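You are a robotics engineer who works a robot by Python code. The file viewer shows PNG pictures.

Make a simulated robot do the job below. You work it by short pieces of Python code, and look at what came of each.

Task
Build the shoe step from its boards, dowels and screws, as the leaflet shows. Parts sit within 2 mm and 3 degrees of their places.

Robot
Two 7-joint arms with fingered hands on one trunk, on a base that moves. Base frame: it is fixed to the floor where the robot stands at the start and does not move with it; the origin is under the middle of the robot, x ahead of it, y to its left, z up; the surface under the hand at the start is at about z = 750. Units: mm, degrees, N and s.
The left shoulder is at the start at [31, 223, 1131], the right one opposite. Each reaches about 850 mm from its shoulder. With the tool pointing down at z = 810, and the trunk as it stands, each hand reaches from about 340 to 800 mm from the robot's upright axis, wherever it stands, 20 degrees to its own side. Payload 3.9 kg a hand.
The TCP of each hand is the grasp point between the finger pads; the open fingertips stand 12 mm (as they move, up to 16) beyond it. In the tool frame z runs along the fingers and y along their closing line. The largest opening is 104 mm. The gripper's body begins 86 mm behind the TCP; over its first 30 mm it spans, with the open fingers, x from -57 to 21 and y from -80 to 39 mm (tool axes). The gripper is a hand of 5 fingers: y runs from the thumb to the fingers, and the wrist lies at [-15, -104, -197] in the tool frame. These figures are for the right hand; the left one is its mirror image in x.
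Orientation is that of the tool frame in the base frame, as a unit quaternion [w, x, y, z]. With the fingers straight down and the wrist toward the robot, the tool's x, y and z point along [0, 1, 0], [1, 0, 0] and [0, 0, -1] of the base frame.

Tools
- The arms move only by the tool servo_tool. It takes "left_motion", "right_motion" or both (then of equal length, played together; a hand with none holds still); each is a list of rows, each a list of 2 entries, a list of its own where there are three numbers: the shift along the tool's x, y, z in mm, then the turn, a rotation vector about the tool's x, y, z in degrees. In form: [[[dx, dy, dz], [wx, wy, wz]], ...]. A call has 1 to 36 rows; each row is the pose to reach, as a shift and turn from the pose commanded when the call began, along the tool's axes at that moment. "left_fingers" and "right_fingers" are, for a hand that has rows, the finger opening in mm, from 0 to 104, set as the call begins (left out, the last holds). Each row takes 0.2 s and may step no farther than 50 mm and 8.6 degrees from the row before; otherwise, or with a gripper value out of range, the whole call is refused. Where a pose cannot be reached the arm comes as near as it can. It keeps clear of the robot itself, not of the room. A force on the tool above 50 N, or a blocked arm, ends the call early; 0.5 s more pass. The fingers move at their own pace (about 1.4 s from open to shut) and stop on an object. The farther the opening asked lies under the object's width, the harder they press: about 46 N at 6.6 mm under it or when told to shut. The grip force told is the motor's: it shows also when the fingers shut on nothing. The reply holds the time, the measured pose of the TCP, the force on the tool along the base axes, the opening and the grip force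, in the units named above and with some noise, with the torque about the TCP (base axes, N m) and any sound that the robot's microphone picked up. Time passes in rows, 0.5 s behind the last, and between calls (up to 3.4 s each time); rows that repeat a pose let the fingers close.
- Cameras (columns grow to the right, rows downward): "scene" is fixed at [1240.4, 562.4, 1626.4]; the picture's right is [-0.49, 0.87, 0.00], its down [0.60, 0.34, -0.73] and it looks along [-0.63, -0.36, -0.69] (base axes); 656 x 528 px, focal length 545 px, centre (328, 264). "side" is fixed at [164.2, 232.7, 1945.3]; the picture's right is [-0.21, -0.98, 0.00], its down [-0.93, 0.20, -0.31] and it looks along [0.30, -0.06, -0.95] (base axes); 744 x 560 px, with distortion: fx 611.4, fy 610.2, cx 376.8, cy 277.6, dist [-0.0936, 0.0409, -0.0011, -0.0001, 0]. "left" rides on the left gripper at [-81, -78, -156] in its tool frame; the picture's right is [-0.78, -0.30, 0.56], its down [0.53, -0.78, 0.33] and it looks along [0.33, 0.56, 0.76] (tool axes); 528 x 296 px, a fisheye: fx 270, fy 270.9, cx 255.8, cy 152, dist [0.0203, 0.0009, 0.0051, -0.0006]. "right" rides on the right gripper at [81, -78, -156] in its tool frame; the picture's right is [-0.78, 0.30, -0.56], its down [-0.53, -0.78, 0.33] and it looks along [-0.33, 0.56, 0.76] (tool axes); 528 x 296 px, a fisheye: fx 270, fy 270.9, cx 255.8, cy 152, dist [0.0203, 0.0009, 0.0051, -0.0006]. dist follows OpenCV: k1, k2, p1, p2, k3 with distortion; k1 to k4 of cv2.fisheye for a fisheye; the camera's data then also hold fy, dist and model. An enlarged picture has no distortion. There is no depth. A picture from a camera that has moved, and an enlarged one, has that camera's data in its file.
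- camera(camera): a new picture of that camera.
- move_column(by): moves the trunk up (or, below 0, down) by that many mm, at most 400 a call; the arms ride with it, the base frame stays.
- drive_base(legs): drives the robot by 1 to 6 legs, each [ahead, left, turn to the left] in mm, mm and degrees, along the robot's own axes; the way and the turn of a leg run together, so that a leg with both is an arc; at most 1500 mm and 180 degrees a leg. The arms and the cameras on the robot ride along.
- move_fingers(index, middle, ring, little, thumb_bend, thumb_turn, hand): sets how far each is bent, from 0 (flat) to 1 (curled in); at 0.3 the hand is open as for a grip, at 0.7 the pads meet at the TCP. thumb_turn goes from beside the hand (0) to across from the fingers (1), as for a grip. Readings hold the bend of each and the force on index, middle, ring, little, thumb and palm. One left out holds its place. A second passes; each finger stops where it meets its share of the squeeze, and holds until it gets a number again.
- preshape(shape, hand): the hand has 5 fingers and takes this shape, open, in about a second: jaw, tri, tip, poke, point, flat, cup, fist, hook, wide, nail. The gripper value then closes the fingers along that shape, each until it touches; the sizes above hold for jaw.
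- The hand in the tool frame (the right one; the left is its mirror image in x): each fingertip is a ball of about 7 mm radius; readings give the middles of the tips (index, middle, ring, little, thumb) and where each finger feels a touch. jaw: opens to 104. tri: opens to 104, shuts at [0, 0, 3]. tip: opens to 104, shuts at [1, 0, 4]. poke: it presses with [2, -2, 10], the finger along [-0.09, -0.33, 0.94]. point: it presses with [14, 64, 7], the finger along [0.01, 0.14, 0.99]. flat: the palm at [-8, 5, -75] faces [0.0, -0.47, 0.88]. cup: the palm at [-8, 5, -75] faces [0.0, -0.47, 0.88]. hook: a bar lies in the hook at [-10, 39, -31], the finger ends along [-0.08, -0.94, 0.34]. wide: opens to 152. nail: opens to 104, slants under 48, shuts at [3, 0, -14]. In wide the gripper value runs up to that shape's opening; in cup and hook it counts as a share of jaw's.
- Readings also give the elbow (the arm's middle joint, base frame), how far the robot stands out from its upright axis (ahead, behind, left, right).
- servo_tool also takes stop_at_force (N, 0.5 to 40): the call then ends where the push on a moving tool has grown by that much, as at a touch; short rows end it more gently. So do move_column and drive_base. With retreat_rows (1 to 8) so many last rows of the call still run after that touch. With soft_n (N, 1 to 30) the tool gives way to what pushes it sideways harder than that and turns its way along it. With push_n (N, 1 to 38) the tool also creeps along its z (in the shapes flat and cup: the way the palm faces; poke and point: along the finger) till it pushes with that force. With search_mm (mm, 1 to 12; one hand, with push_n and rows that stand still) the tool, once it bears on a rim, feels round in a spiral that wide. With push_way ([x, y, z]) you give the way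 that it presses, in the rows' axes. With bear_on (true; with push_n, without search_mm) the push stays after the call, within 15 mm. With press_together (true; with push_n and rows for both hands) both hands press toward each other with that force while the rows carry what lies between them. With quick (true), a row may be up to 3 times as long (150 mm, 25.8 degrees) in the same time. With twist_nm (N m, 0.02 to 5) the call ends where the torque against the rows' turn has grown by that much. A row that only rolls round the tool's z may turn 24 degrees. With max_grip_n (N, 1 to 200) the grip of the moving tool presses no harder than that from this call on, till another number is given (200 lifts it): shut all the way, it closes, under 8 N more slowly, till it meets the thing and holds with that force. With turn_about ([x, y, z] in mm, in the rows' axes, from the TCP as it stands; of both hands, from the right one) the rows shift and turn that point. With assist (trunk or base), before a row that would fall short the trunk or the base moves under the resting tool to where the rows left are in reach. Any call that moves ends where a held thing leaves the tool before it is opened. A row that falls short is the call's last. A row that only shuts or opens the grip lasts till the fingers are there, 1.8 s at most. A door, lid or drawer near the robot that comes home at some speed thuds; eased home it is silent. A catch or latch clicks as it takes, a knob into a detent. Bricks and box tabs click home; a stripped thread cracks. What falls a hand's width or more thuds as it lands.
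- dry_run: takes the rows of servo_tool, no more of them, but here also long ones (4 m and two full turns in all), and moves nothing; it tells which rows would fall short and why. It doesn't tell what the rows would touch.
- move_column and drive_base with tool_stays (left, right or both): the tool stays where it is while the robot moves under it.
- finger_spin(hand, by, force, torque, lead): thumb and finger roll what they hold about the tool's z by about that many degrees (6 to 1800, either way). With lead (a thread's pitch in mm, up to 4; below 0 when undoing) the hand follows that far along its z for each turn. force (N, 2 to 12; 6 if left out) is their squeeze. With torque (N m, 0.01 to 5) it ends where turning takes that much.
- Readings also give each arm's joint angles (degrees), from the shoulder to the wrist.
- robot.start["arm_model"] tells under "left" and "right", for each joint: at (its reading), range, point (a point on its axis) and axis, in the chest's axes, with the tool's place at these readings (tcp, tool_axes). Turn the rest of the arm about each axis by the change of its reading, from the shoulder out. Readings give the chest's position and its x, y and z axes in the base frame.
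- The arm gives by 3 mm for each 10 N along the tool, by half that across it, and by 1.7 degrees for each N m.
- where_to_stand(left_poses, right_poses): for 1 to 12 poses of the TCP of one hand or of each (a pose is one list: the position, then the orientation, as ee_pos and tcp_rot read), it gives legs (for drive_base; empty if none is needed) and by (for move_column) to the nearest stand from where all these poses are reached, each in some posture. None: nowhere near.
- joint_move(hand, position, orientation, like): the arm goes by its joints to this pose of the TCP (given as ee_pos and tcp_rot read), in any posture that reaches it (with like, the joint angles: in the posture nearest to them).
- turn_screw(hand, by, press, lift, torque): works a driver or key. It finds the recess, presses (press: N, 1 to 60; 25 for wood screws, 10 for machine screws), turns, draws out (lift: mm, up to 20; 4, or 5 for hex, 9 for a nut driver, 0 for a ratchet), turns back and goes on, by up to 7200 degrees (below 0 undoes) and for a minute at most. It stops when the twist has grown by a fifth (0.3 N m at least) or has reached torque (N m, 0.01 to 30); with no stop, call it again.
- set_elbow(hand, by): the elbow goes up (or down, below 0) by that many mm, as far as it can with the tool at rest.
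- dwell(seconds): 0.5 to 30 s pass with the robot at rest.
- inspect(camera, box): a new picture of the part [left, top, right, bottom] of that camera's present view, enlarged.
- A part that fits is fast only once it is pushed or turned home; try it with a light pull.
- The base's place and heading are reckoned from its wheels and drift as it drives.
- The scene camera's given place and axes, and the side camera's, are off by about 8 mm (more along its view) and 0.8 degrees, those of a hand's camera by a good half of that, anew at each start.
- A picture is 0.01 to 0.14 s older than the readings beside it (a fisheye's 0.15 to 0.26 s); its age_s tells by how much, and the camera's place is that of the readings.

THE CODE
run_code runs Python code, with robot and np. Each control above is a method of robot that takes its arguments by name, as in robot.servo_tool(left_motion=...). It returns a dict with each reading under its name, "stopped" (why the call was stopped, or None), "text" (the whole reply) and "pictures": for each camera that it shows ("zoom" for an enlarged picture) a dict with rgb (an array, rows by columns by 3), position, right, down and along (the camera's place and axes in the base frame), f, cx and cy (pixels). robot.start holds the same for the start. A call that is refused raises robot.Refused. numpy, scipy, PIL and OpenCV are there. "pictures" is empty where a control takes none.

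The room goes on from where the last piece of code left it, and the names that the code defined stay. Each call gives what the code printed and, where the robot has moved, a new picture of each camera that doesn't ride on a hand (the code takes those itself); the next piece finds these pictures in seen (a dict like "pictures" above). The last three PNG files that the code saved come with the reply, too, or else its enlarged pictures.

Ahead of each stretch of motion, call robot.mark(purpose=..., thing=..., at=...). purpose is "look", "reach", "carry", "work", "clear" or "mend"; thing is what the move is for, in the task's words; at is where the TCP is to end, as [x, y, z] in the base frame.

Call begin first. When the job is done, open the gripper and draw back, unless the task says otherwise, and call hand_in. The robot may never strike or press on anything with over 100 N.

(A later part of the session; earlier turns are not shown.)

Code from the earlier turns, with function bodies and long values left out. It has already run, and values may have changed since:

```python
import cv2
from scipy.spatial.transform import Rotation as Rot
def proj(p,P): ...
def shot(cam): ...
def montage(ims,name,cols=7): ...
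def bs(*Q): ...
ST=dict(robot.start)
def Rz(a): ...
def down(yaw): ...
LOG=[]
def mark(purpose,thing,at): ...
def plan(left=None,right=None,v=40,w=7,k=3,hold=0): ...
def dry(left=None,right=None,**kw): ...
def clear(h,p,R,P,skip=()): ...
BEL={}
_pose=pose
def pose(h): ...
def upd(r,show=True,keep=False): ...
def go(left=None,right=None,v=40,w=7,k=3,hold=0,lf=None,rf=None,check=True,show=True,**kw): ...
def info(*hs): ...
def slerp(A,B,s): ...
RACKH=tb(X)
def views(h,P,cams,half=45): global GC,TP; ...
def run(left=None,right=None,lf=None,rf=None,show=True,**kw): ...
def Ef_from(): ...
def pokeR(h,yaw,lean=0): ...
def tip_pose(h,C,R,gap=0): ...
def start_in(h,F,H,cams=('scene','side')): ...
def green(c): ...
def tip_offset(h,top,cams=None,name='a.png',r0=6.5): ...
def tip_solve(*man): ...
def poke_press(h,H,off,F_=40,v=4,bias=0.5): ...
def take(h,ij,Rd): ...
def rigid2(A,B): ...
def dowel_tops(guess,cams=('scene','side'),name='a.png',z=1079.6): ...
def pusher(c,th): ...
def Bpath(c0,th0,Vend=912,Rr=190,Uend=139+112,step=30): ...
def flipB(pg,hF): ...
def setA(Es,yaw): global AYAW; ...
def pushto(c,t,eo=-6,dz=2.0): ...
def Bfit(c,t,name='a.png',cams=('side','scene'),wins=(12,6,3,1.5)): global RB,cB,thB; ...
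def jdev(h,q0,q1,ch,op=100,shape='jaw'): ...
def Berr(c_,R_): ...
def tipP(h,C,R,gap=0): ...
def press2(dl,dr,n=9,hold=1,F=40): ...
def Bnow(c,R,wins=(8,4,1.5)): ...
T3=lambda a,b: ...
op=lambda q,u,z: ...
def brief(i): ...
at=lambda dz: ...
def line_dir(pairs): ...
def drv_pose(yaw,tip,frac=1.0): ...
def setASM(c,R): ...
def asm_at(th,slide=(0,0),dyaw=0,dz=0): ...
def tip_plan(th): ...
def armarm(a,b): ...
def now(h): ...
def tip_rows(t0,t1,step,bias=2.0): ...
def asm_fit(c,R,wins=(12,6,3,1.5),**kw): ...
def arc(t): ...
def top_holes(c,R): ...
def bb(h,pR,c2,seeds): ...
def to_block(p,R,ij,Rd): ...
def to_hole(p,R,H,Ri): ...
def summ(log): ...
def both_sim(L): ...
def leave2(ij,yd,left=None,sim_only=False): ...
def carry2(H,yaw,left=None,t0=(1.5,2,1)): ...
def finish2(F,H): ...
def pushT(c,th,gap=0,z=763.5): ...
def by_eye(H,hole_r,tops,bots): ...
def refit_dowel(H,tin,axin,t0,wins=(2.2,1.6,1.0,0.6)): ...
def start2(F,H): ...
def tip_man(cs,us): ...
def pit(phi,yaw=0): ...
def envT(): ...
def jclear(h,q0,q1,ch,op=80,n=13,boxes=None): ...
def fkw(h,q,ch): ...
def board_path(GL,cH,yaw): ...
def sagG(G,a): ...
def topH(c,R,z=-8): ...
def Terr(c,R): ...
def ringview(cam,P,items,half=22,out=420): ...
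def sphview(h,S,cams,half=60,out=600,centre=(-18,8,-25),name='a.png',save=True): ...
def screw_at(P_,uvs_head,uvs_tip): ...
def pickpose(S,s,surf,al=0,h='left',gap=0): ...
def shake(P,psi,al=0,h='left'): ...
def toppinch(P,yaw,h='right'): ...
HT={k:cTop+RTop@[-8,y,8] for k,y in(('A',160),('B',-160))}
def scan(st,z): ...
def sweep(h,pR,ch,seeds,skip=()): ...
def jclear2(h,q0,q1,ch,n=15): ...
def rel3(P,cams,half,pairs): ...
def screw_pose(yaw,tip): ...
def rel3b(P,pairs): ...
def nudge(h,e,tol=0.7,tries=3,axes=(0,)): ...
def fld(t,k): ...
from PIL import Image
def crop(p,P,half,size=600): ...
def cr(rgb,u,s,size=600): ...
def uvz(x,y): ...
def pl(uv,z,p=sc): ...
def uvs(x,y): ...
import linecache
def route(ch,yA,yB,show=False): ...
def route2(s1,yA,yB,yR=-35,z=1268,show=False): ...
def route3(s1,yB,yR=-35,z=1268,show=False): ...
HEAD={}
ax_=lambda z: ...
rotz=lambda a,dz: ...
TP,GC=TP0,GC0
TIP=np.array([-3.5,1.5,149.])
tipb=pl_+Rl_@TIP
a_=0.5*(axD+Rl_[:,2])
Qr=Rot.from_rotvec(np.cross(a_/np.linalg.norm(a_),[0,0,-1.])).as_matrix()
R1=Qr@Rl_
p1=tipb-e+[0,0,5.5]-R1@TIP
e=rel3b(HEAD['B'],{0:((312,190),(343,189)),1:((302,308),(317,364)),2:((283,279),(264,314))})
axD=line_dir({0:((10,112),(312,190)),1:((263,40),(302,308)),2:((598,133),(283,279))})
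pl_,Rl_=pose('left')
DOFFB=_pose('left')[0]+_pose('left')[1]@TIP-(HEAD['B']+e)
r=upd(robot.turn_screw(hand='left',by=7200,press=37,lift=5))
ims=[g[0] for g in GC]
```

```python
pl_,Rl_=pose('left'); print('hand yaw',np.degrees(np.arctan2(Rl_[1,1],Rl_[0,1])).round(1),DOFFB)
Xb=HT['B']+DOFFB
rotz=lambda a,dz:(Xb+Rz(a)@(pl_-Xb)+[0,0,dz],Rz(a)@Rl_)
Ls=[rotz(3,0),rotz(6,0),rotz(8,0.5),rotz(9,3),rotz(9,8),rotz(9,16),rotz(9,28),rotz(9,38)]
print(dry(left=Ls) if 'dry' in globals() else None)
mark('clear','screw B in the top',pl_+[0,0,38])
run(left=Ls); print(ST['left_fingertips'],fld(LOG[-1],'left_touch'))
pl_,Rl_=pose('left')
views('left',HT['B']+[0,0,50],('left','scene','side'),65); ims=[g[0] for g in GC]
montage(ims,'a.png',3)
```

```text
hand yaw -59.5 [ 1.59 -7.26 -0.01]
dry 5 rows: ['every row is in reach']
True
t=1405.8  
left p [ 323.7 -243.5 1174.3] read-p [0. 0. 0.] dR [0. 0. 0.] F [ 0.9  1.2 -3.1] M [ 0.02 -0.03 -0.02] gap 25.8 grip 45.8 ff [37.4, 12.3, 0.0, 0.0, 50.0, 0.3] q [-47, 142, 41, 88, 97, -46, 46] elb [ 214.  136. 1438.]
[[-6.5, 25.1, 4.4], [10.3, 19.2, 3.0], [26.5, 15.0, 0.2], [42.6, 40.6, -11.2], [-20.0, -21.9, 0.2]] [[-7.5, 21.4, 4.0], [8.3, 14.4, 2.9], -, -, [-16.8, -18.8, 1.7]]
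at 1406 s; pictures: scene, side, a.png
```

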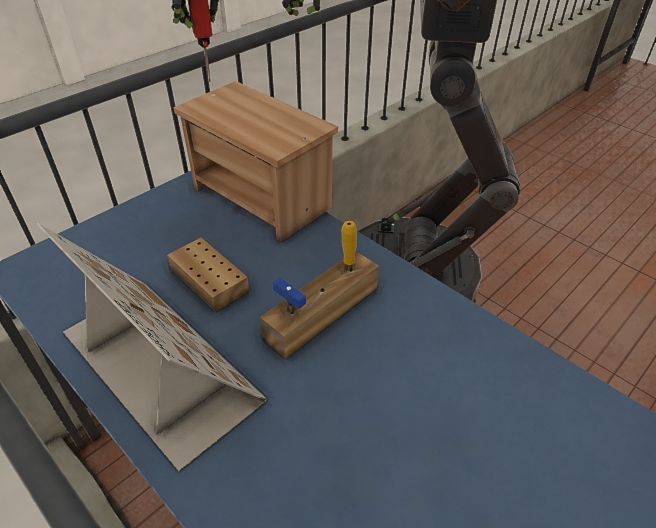

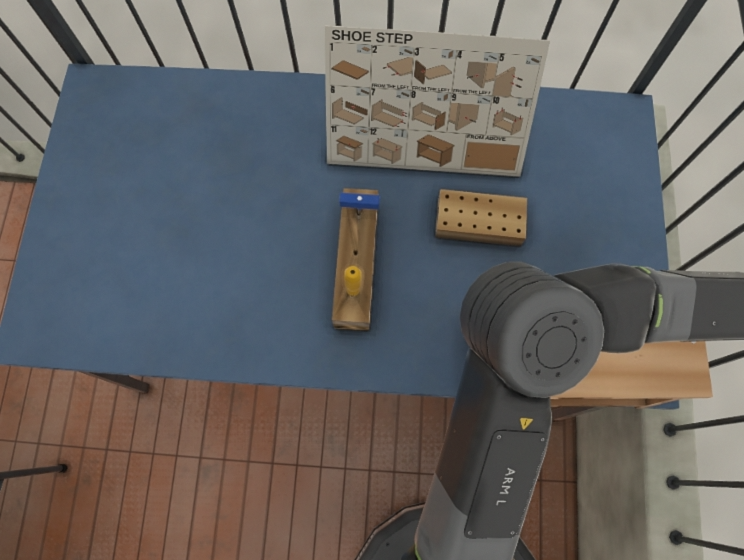

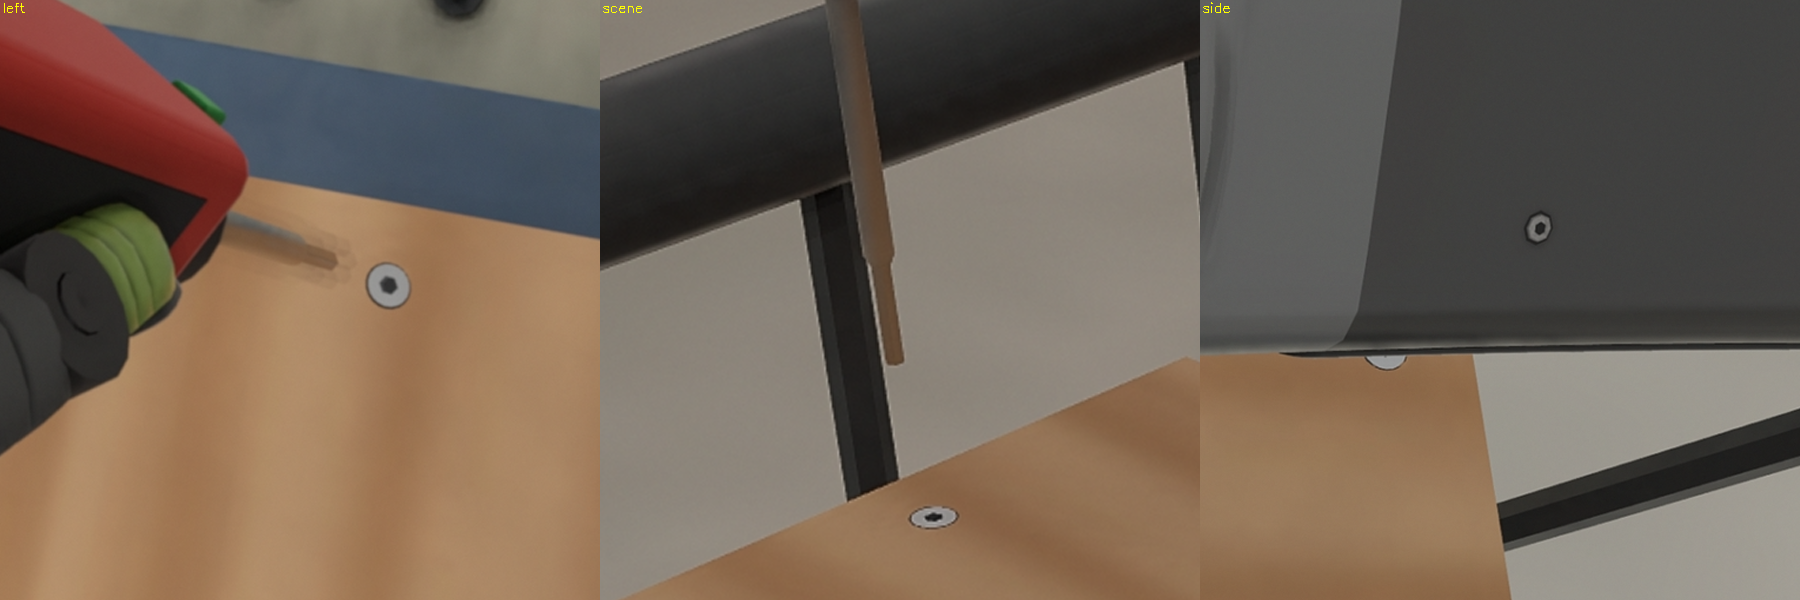

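```python
e=rel3b(HT['B'],{0:((329,261),(388,285)),1:((295,361),(334,517))}); Xt=HT['B']+e
axD=line_dir({0:((228,226),(329,261)),1:((243,3),(295,361))})
TIP=Rl_.T@(Xt+DOFFB-pl_); AXH=Rl_.T@axD; print(TIP.round(1),AXH.round(3),np.degrees(axD[:2]).round(1))
ks=[k for k,v in linecache.cache.items() if isinstance(k,str) and k.startswith('code') and len(v)>2 and 'robot.turn_screw' in ''.join(v[2])]; print(ks)
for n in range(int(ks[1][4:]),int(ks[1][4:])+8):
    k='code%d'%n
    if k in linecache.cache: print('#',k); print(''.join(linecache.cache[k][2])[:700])
za=robot.inspect(camera='scene',box=[287,192,327,228])['pictures']['zoom']['rgb']
zb=robot.inspect(camera='scene',box=[285,120,325,156])['pictures']['zoom']['rgb']
Image.fromarray(np.concatenate([za,zb],1)).save('a.png')
```

```text
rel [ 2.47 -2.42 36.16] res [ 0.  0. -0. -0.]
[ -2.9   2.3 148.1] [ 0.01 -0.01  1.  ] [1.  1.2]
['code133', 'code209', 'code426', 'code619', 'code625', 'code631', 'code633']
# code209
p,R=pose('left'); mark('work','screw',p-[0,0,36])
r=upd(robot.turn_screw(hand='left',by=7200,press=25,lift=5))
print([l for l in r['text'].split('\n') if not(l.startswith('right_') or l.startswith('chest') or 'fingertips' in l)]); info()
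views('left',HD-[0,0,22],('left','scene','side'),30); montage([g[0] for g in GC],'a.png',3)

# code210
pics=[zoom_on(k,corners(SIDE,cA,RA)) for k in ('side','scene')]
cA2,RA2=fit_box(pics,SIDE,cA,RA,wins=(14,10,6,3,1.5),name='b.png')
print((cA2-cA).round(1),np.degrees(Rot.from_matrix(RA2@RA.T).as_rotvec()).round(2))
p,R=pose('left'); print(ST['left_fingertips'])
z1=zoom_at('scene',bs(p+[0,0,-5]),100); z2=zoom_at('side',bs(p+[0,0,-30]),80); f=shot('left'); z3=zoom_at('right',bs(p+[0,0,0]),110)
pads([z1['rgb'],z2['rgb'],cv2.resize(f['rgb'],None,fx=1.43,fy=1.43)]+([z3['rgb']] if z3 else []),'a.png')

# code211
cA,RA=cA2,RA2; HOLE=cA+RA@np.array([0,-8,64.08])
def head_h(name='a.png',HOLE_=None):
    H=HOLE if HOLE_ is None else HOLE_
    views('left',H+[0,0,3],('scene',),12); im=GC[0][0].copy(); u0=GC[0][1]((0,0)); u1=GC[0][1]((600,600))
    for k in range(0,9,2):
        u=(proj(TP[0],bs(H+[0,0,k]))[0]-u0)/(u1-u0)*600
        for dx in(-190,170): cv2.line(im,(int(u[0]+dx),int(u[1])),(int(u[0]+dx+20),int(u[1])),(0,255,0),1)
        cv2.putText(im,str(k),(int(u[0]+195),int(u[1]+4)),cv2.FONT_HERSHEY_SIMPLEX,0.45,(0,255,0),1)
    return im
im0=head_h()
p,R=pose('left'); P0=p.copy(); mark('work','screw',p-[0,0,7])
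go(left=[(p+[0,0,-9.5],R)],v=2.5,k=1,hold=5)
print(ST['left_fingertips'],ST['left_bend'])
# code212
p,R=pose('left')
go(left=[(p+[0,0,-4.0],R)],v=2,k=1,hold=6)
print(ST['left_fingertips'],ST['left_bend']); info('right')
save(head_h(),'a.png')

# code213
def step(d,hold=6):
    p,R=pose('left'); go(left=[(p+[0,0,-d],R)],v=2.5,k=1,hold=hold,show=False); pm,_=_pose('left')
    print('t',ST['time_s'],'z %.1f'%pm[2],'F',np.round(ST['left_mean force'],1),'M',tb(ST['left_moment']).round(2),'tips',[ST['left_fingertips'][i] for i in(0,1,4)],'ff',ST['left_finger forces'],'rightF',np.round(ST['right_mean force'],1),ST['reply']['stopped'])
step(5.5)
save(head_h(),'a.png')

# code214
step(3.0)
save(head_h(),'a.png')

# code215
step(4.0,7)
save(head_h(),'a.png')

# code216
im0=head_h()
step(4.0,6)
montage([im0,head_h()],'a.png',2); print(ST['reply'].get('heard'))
at 1406 s; pictures: a.png
```

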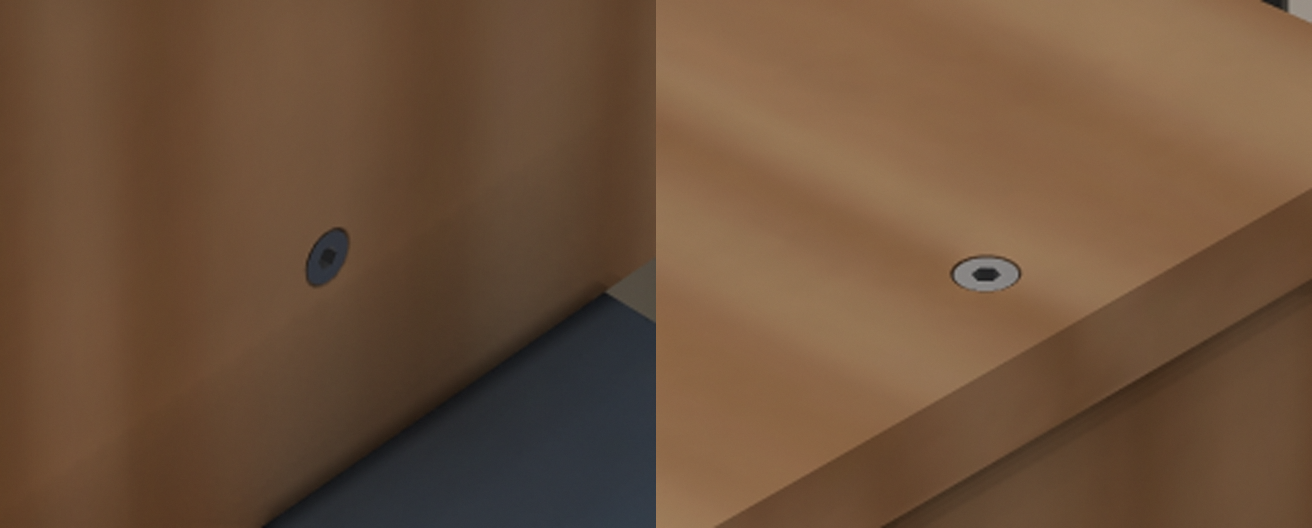

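```python
for i in range(154,168):
    t=LOG[i]; print(i,fld(t,'time_s'),fld(t,'left_ee_pos'),fld(t,'left_mean force') or fld(t,'left_wrist_force'),fld(t,'left_moment'),fld(t,'heard'),fld(t,'stopped'))
print([(i,fld(t,'time_s'),fld(t,'heard')) for i,t in enumerate(LOG) if fld(t,'heard')])
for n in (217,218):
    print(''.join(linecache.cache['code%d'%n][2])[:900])
```

```text
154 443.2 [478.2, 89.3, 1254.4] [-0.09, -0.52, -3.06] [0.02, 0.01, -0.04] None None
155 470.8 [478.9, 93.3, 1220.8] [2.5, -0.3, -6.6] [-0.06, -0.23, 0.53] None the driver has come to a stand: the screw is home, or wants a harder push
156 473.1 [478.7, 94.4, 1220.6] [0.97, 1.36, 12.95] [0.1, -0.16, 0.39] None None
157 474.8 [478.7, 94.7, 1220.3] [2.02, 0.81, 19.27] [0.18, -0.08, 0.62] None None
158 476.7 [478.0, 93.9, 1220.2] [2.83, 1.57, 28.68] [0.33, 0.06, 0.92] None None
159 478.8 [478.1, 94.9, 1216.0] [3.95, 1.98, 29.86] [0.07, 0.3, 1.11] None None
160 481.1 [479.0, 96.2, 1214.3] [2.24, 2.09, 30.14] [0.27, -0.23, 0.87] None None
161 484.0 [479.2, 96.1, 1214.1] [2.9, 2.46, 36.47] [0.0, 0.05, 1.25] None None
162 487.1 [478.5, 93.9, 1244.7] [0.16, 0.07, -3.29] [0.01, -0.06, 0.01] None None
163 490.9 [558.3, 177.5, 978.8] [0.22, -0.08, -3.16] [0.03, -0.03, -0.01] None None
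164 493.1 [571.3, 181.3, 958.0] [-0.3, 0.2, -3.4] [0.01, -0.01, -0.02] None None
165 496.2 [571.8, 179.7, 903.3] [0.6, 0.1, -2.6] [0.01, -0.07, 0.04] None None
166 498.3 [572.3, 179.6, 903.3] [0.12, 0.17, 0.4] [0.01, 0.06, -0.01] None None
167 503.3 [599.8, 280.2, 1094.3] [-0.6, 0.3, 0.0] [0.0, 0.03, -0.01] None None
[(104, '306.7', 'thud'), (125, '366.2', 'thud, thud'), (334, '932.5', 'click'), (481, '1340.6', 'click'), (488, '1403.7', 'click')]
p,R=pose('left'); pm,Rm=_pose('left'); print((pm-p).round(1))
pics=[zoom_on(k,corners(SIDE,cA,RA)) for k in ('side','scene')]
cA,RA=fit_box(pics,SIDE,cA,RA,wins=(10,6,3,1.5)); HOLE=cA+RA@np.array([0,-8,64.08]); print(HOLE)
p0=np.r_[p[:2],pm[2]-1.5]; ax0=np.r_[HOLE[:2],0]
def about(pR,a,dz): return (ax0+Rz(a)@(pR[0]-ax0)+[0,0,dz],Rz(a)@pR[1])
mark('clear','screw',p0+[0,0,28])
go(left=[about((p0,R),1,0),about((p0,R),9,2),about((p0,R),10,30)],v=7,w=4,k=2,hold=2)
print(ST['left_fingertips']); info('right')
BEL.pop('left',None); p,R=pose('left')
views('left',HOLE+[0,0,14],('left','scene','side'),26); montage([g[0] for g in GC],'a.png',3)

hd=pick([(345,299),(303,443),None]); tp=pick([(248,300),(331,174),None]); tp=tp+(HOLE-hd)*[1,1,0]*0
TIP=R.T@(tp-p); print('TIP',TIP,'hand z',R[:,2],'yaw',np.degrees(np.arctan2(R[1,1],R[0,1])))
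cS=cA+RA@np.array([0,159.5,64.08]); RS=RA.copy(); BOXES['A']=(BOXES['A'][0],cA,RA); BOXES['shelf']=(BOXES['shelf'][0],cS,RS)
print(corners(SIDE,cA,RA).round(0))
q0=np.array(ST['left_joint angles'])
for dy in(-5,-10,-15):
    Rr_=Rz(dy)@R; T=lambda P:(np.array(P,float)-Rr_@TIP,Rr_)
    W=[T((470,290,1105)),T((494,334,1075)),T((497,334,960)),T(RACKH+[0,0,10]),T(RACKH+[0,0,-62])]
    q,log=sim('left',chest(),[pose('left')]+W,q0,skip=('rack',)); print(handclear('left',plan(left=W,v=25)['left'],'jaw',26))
at 1406 s; pictures: none, as the robot has not moved
```

```python
def avg(cam,box,n=12):
    A=None
    for k in range(n):
        z=robot.inspect(camera=cam,box=box)['pictures']['zoom']; A=z['rgb'].astype(float) if A is None else A+z['rgb']
    return A/n,z
Aa,za=avg('scene',[299,203,315,216]); Ab,zb=avg('scene',[297,132,313,145])
print(Aa.shape,za['f'])
def stretch(A):
    lo,hi=np.percentile(A,0.2),np.percentile(A,99.9); return np.clip((A-lo)/(hi-lo)*255,0,255).astype(np.uint8)
Image.fromarray(np.concatenate([stretch(Aa),stretch(Ab)],1)).save('a.png')
```

```text
(528, 656, 3) 8719.1
at 1406 s; pictures: a.png
```

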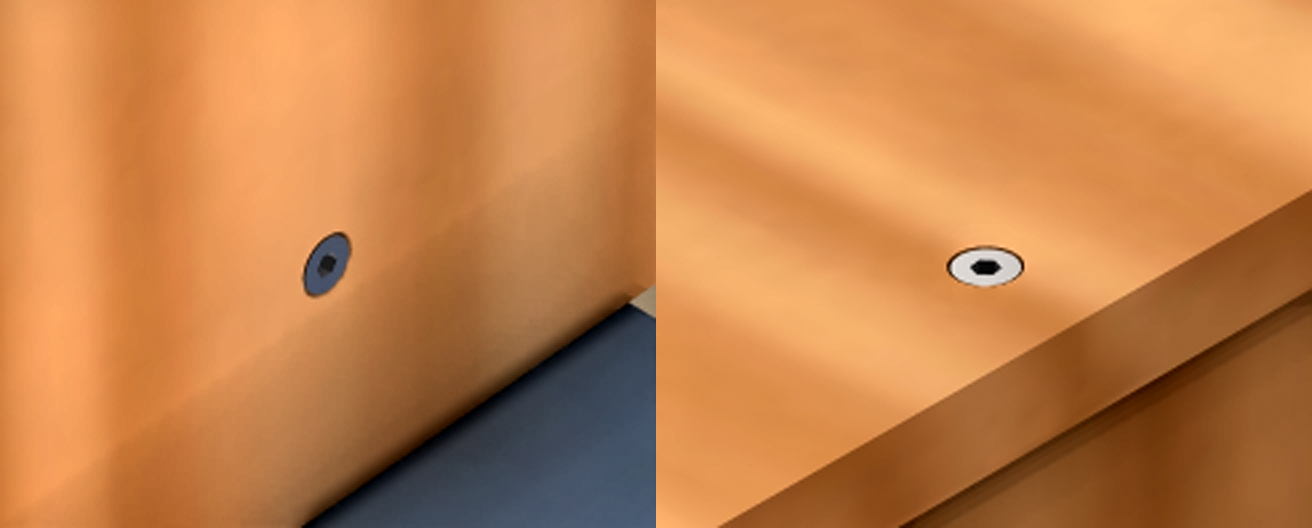

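```python
Aa,za=avg('scene',[287,193,328,226],16); Ab,zb=avg('scene',[285,122,326,155],16)
def cc(A,c,h=56): 
    B=A[c[1]-h:c[1]+h,c[0]-h:c[0]+h]; return cv2.resize(stretch(B),(700,700),interpolation=cv2.INTER_CUBIC)
def find(A):
    m=(A[...,0]-A[...,2]<12)[150:380,200:450]; ys,xs=np.nonzero(m); return int(xs.mean())+200,int(ys.mean())+150
ca,cb=find(Aa),find(Ab); print(ca,cb)
Image.fromarray(np.concatenate([cc(Aa,ca),cc(Ab,cb)],1)).save('a.png')
```

```text
(318, 264) (321, 266)
at 1406 s; pictures: a.png
```

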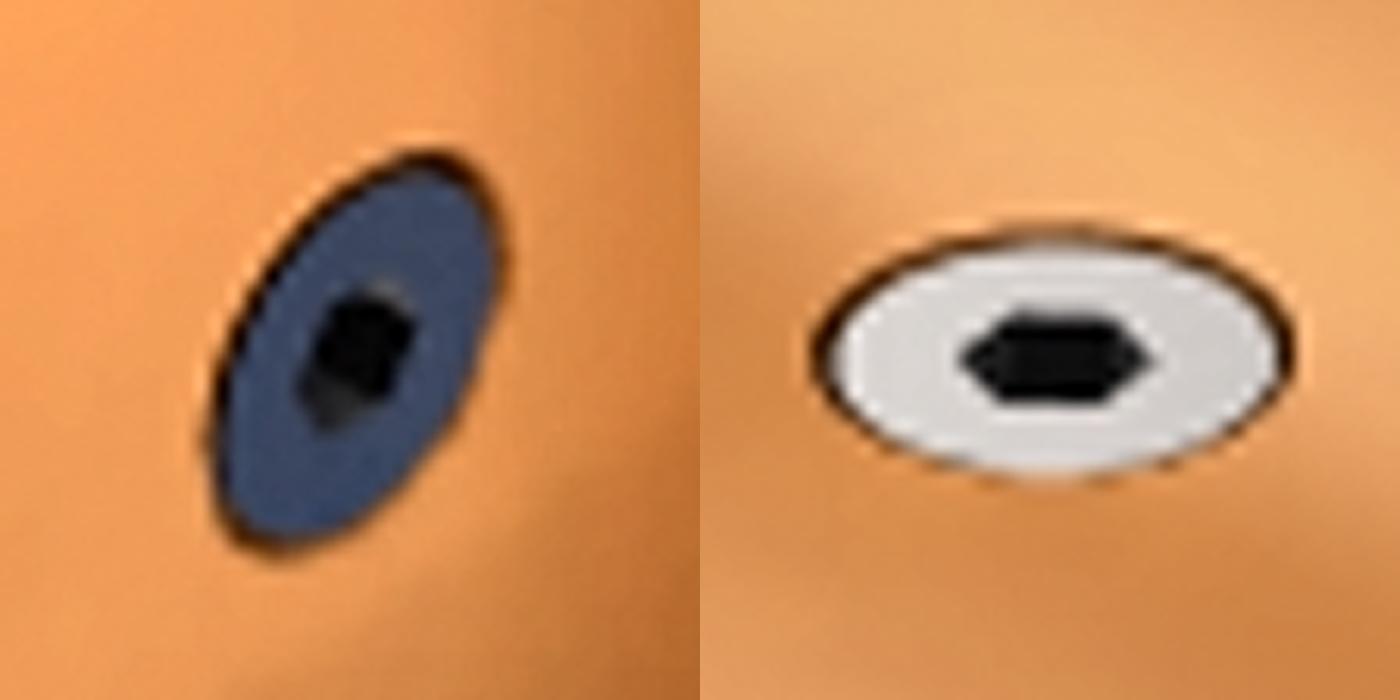

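```python
pl_,Rl_=pose('left'); DO=np.array([0.,-9,0])
for yR in (-28,-34):
    pk,Rk=drv_pose(yR,RACKH+DO+[0,0,14]); Rm=slerp(Rl_,Rk,0.3)
    W=[(np.array([350,-60,1176.]),down(-58)),(np.array([450,170,1172.]),slerp(Rl_,Rk,0.6)),(pk+[-4,-25,150],Rk),(pk+[0,0,70],Rk),(pk,Rk)]
    L=plan(W+[(pk-[0,0,80],Rk)],None,v=34,w=6); o=both_sim(L); print(len(L['left']),np.abs(np.diff([l[2] for l in o['left']],axis=0)).max(0).round(0))
for l in o['left'][::2]: print((l[0]+l[1]@TIP-DO).round(0),l[2].round(0).astype(int),l[3][3].round(0),clear('left',l[0],l[1],l[3],('drv',)))
```

```text
left ((-45, 'hand', 'drv'), 6, np.float64(0.0), [-12, 45, 59, 69, 54, -71, -33], array([ 113.,  360., 1053.]))
26 [6. 7. 5. 4. 4. 7. 5.]
left ((-44, 'hand', 'drv'), 6, np.float64(0.0), [-11, 47, 59, 65, 57, -72, -41], array([ 121.,  360., 1060.]))
26 [5. 7. 5. 4. 4. 7. 5.]
[ 326. -226. 1026.] [-46 140  41  89  97 -46  45] [ 219.  149. 1437.] (223, 'hand', 'top')
[ 333. -170. 1027.] [-40 130  38  97  95 -47  40] [ 226.  209. 1427.] (223, 'hand', 'top')
[ 342. -103. 1027.] [-32 117  34 104  94 -51  31] [ 227.  280. 1396.] (224, 'hand', 'top')
[ 358.  -38. 1027.] [-22 104  31 106  91 -60  23] [ 220.  339. 1344.] (224, 'hand', 'top')
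[ 384.   24. 1027.] [-11  89  31 106  84 -74  16] [ 211.  370. 1271.] (223, 'hand', 'top')
[ 411.   86. 1025.] [ -8  77  39 103  77 -86   9] [ 200.  375. 1208.] (222, 'hand', 'top')
[ 438.  148. 1024.] [ -8  71  49  98  72 -93   1] [ 190.  376. 1178.] (227, 'hand', 'top')
[ 462.  210. 1013.] [ -9  68  57  91  67 -96  -8] [ 181.  378. 1159.] (238, 'hand', 'top')
[481. 272. 995.] [-11  65  64  83  63 -96 -17] [ 173.  381. 1149.] (238, 'elbow', 'sdrv')
[493. 314. 955.] [-12  62  67  77  60 -93 -24] [ 162.  383. 1133.] (210, 'hand', 'sdrv')
[496. 329. 890.] [-13  56  66  75  59 -87 -30] [ 145.  380. 1105.] (152, 'hand', 'sdrv')
[496. 331. 822.] [-13  51  62  71  58 -80 -35] [ 130.  373. 1079.] (96, 'hand', 'sdrv')
[496. 331. 766.] [-11  48  59  66  58 -73 -40] [ 122.  363. 1063.] (58, 'hand', 'sdrv')
at 1406 s; pictures: none, as the robot has not moved
```

```python
pk,Rk=drv_pose(-30,RACKH+DO+[0,0,14])
W=[(np.array([350,-60,1176.]),down(-58)),(np.array([450,170,1172.]),slerp(Rl_,Rk,0.6)),(pk+[-4,-25,150],Rk),(pk+[0,0,70],Rk),(pk,Rk)]
mark('carry','electric driver back to the rack',pk-[0,0,78])
r=go(left=W,v=32,w=6,hold=1); print(ST['left_fingertips'])
views('left',RACKH+[0,0,10],('left','scene','side'),28); montage([g[0] for g in GC],'a.png',3)
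PSA=np.array([303.,92,814]); u=proj(shot('side'),bs(PSA))[0]; print(u)
As,zs=avg('side',[int(u[0]-23),int(u[1]-17),int(u[0]+23),int(u[1]+18)],12); Image.fromarray(stretch(As)).save('b.png')
```

```text
t=1411.8  
left p [496.  327.6 982.3] read-p [ 0.7 -0.5  0.9] dR [ 0.1 -0.1  0.1] F [ 0.5  0.1 -3.5] M [0.02 0.01 0.03] gap 25.4 grip 45.9 ff [37.7, 9.5, 0.0, 0.0, 47.2, 0.2] q [-14, 51, 63, 74, 57, -79, -28] elb [ 129.  380. 1083.]
[[-6.5, 25.1, 4.4], [11.4, 18.2, 3.7], [26.5, 15.0, 0.2], [42.6, 40.6, -11.2], [-20.9, -23.3, 0.3]]
[475.54 358.58]
at 1412 s; pictures: scene, side, a.png, b.png
```

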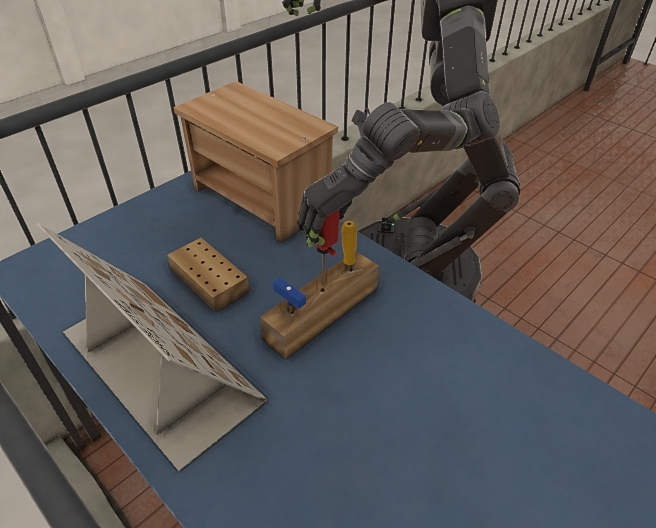

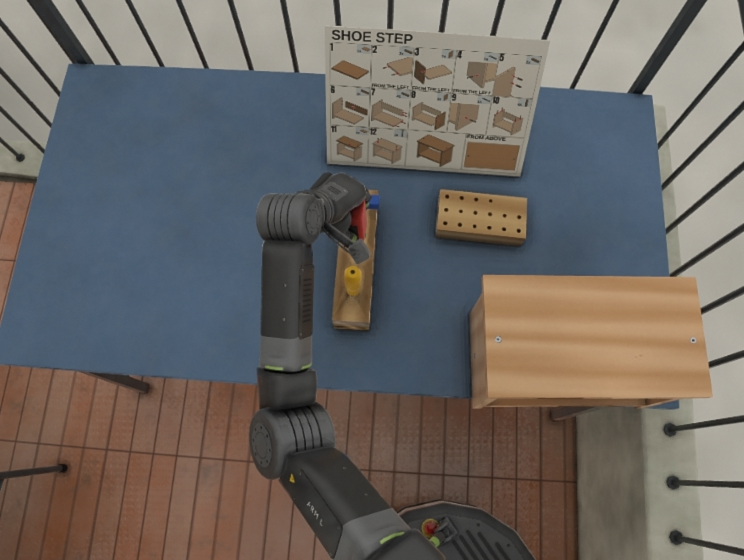

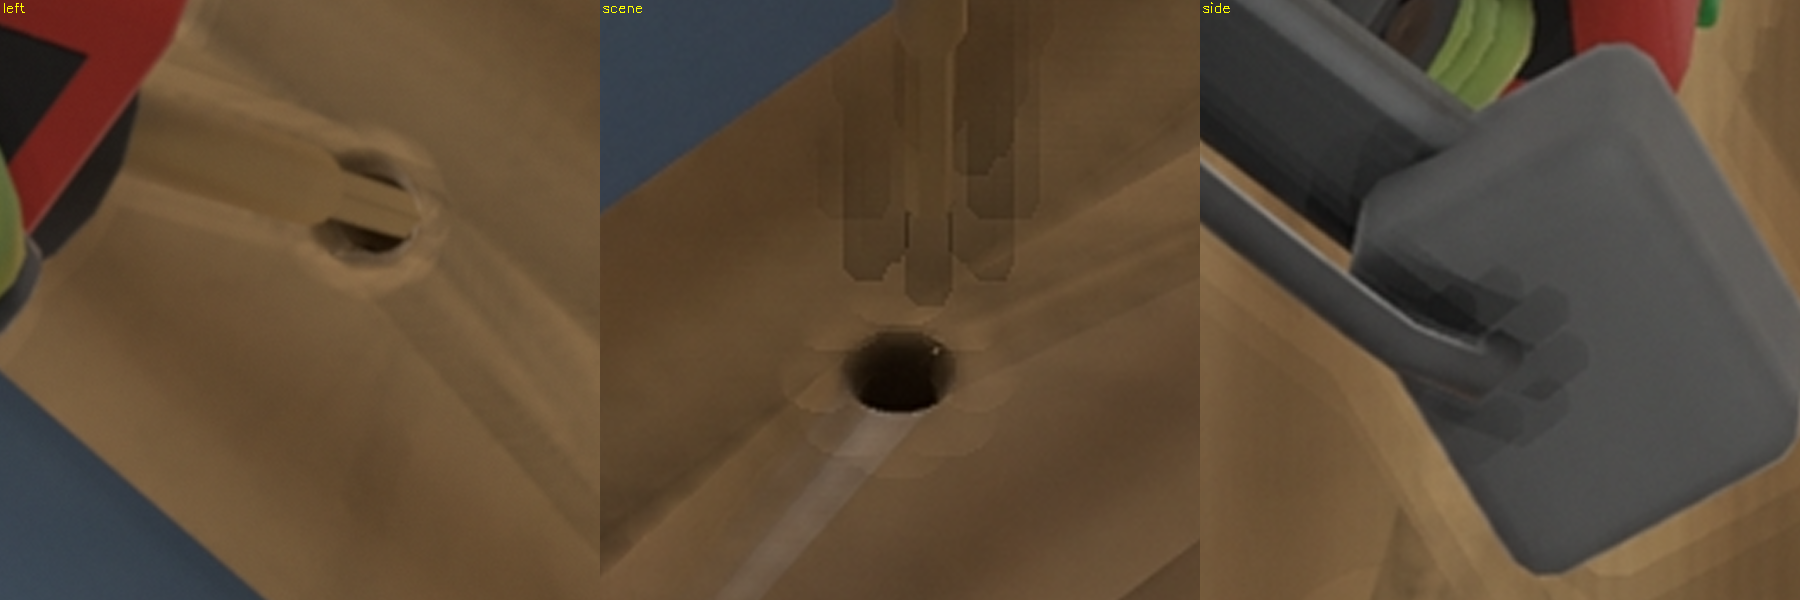

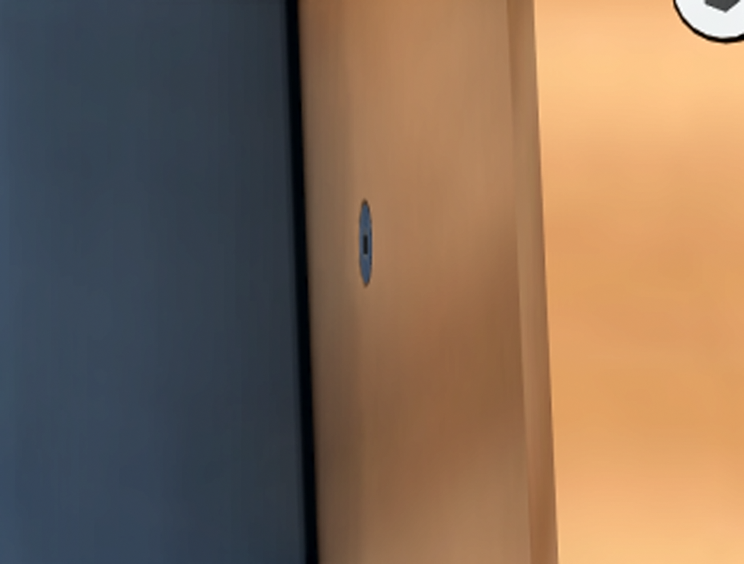

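```python
B_=As[243-56:243+56,365-28:365+28]
im=cv2.resize(stretch(B_),(1120,900),interpolation=cv2.INTER_CUBIC); Image.fromarray(im).save('b.png')
print(zs['f'],zs['f']/np.linalg.norm(zs['position']-bs(PSA)),'px/mm')
print(As[243,352:380].round(0).astype(int).tolist())
```

```text
9200.7 7.907209477653306 px/mm
[[102, 82, 67], [104, 84, 68], [106, 86, 69], [109, 87, 70], [110, 88, 69], [108, 86, 69], [97, 82, 71], [82, 76, 75], [67, 70, 76], [60, 67, 77], [54, 61, 70], [46, 50, 55], [38, 39, 42], [34, 34, 35], [35, 37, 38], [45, 49, 54], [55, 62, 70], [55, 64, 75], [52, 58, 68], [67, 66, 68], [94, 82, 74], [112, 92, 77], [115, 92, 73], [114, 90, 71], [114, 90, 71], [114, 90, 72], [114, 90, 71], [114, 90, 71]]
at 1412 s; pictures: b.png
```

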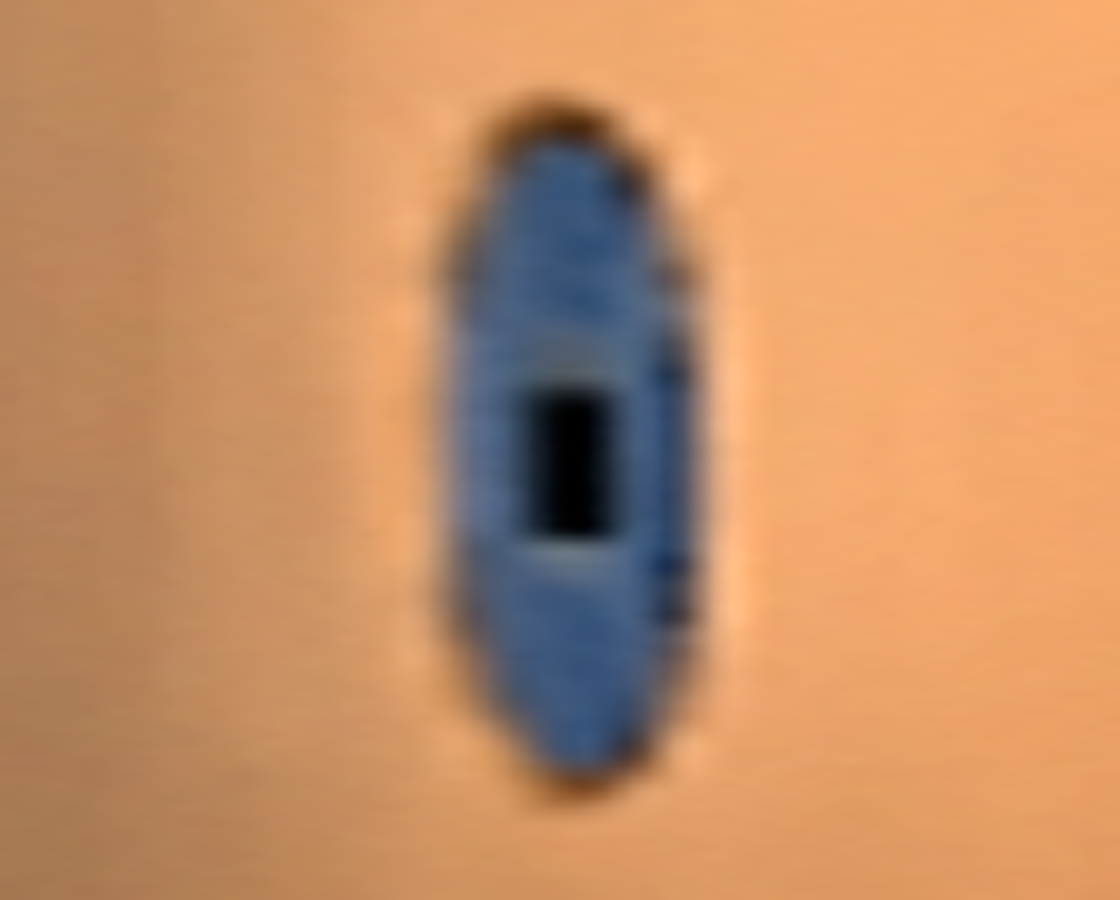

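```python
e=rel3b(RACKH,{0:((400,216),(366,205)),1:((329,292),(301,371))})
axD=line_dir({0:((140,134),(400,216)),1:((329,10),(329,292))}); print(np.degrees(axD[:2]).round(1))
views('left',RACKH+[0,0,75],('scene',),85); montage([GC[0][0]],'a.png',1)
```

```text
rel [-5.02 -1.65  5.82] res [ 0.01  0.22 -0.26 -0.04]
[-1.1 -1.2]
at 1412 s; pictures: a.png
```

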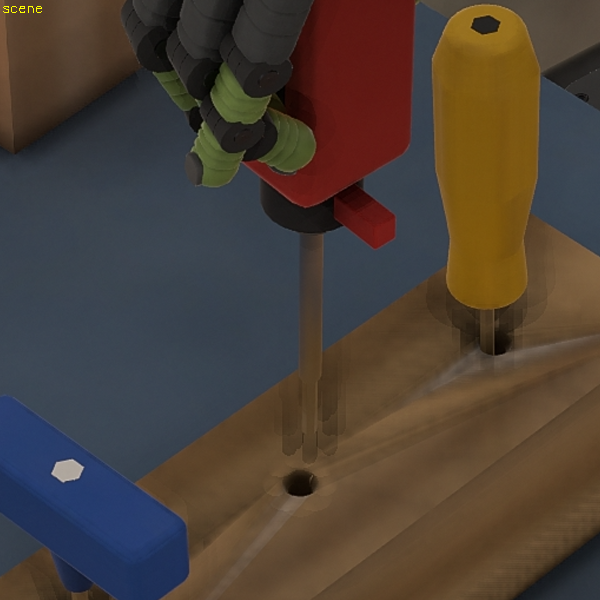

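```python
views('left',RACKH+[0,0,10],('left','scene'),28)
e=rel3b(RACKH,{0:((400,216),(366,205)),1:((329,212),(301,371))})
pl_,Rl_=pose('left'); tipb=pl_+Rl_@TIP
Qr=Rot.from_rotvec(0.6*np.cross(axD,[0,0,-1.])).as_matrix(); R1=Qr@Rl_; p1=tipb-e+[0,0,4]-R1@TIP
r=go(left=[(p1+[0,0,4],R1),(p1,R1)],v=5,w=2,k=1,hold=0)
views('left',RACKH+[0,0,6],('left','scene'),22); montage([g[0] for g in GC],'a.png',2)
```

```text
rel [-7.2  -2.97 13.86] res [-0.01 -0.28  0.34  0.05]
t=1412.8  
left p [501.5 328.7 972.5] read-p [ 3.3 -1.7  0.8] dR [-0.1 -0.1  0.1] F [ 0.7  0.5 -3.5] M [-0.01 -0.01 -0.01] gap 25.4 grip 45.7 ff [37.8, 9.5, 0.0, 0.0, 47.2, 0.2] q [-14, 52, 61, 72, 56, -77, -30] elb [ 130.  375. 1080.]
at 1413 s; pictures: scene, side, a.png
```

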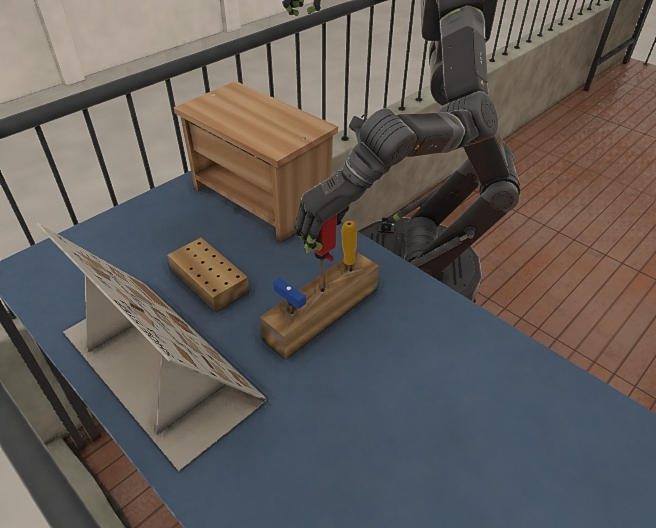

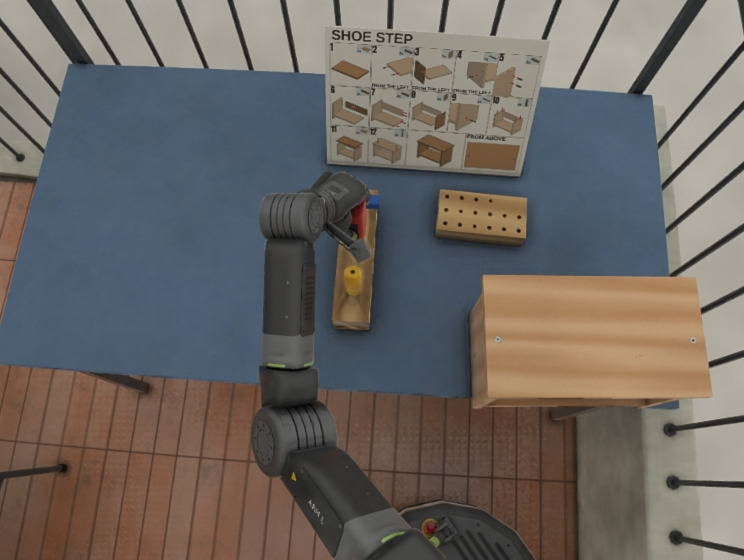

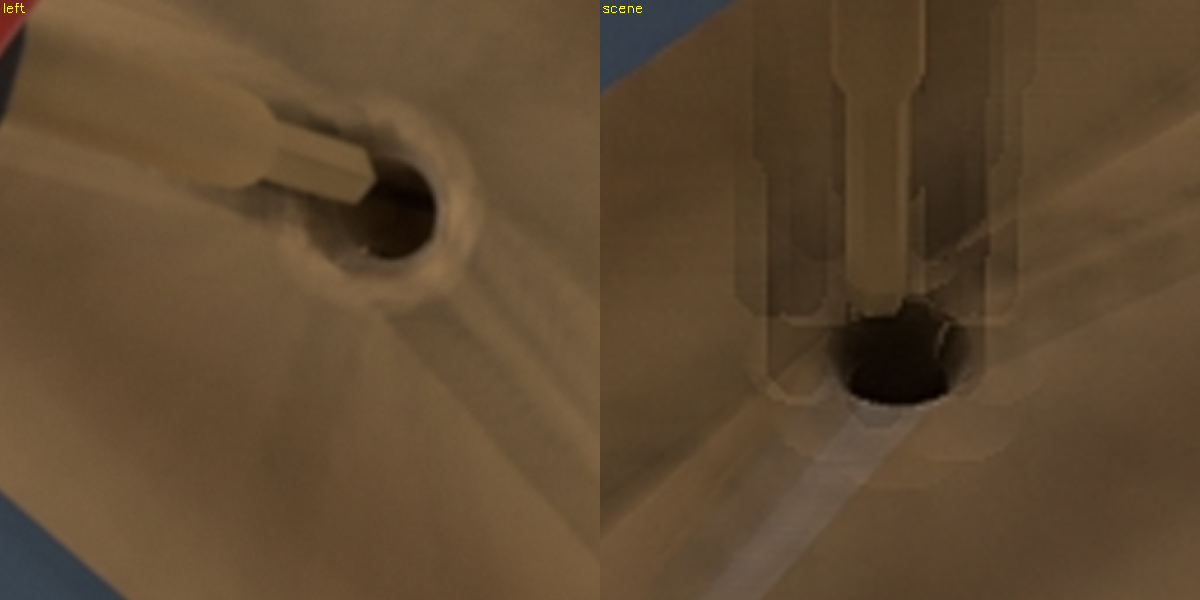

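```python
e=rel3b(RACKH,{0:((349,172),(373,196)),1:((277,296),(300,351))})
pl_,Rl_=pose('left'); dxy=np.r_[-e[:2],0]
r=go(left=[(pl_+dxy+[0,0,-2],Rl_),(pl_+dxy+[0,0,-12],Rl_),(pl_+dxy+[0,0,-74],Rl_)],v=5,k=1,stop_at_force=3.5)
print(r['stopped'],pose('left')[0]-pl_)
views('left',RACKH+[0,0,75],('scene','left','side'),95); montage([g[0] for g in GC],'a.png',3)
```

```text
rel [ 0.75 -1.23  5.39] res [-0.01 -0.23  0.27  0.04]
t=1415.0 STOPPED: stopped in row 8 (left hand): the force on the tool changed by as much as was asked; the commanded pose now lies on the row's line, as far along as the tool got {'stopped in row 8 (left hand)': "the force on the tool changed by as much as was asked; the commanded pose now lies on the row's line, as far along as the tool got"}
left p [497.7 333.3 941.1] read-p [ 3.3 -1.7  0.8] dR [-0.1 -0.1  0.1] F [-0.5 -0.2 -2.6] M [-0.04 -0.04 -0.02] gap 25.3 grip 45.6 ff [37.8, 9.7, 0.0, 0.1, 47.5, 0.4] q [-14, 49, 60, 70, 57, -73, -32] elb [ 120.  373. 1072.]
stopped in row 8 (left hand): the force on the tool changed by as much as was asked; the commanded pose now lies on the row's line, as far along as the tool got [ -3.73   4.6  -31.4 ]
at 1415 s; pictures: scene, side, a.png
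```

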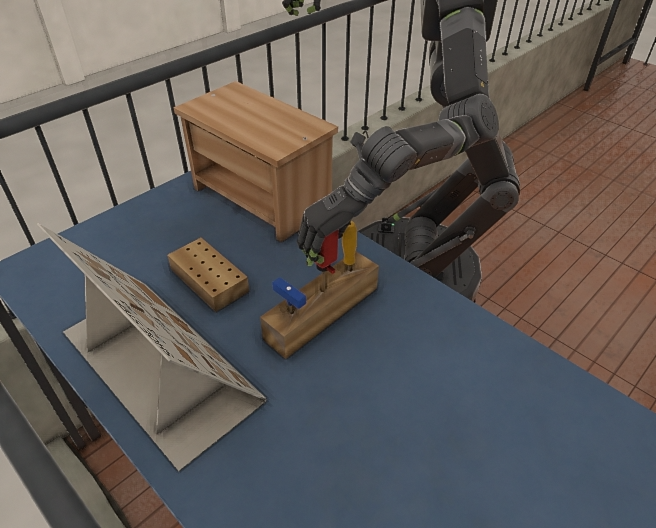

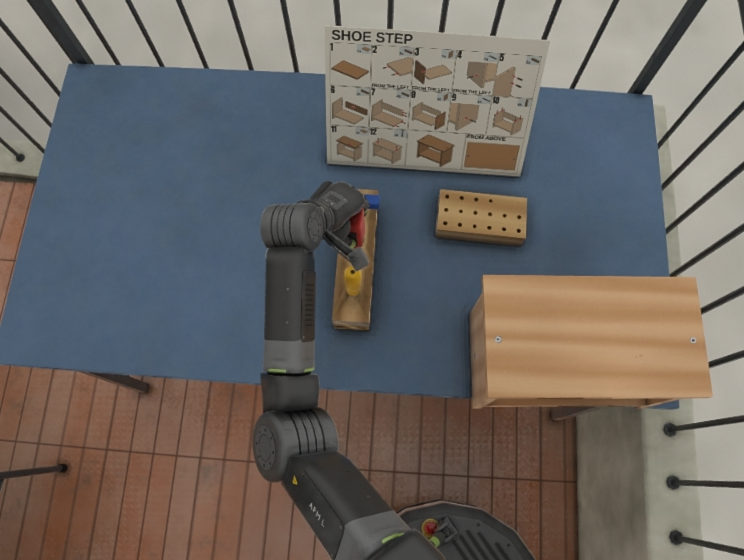

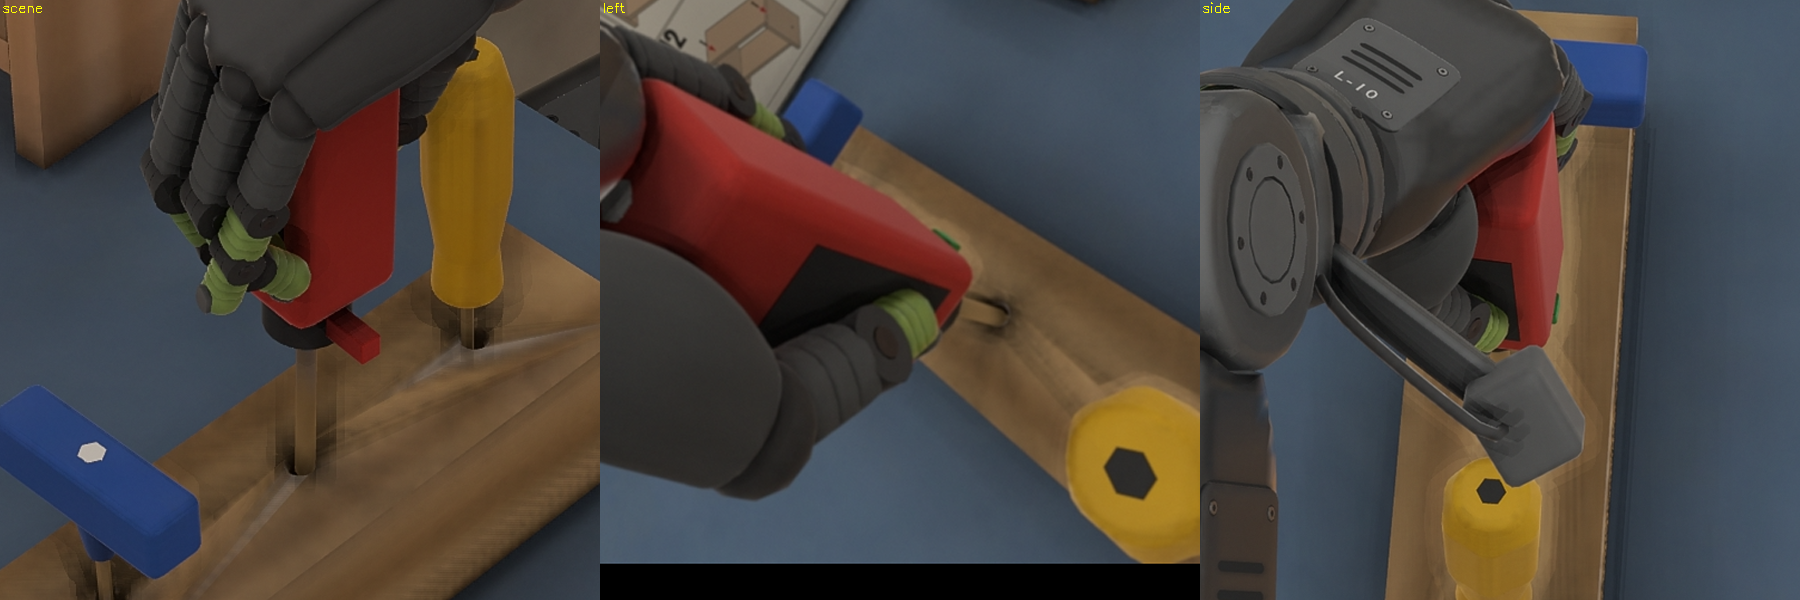

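```python
p2,R2=pose('left'); c_=np.array([2.6,-3.0,0])
r=go(left=[(p2+c_+[0,0,-4],R2),(p2+c_+[0,0,-44],R2)],v=5,k=1,stop_at_force=4.5)
print(r['stopped'],pose('left')[0]-pl_)
views('left',RACKH+[0,0,75],('scene','left','side'),95); montage([g[0] for g in GC],'a.png',3)
```

```text
t=1415.9 STOPPED: stopped in row 2 (left hand): the force on the tool changed by as much as was asked; the commanded pose now lies on the row's line, as far along as the tool got {'stopped in row 2 (left hand)': "the force on the tool changed by as much as was asked; the commanded pose now lies on the row's line, as far along as the tool got"}
left p [501.3 330.7 940.3] read-p [ 3.3 -1.7  0.8] dR [-0.1 -0.1  0.1] F [-0.3 -0.5 -3.9] M [ 0.05  0.   -0.02] gap 25.3 grip 46.1 ff [37.4, 9.9, 0.0, 0.1, 47.5, 0.2] q [-14, 50, 59, 70, 57, -73, -32] elb [ 122.  375. 1073.]
stopped in row 2 (left hand): the force on the tool changed by as much as was asked; the commanded pose now lies on the row's line, as far along as the tool got [ -0.18   1.93 -32.2 ]
at 1416 s; pictures: scene, side, a.png
```

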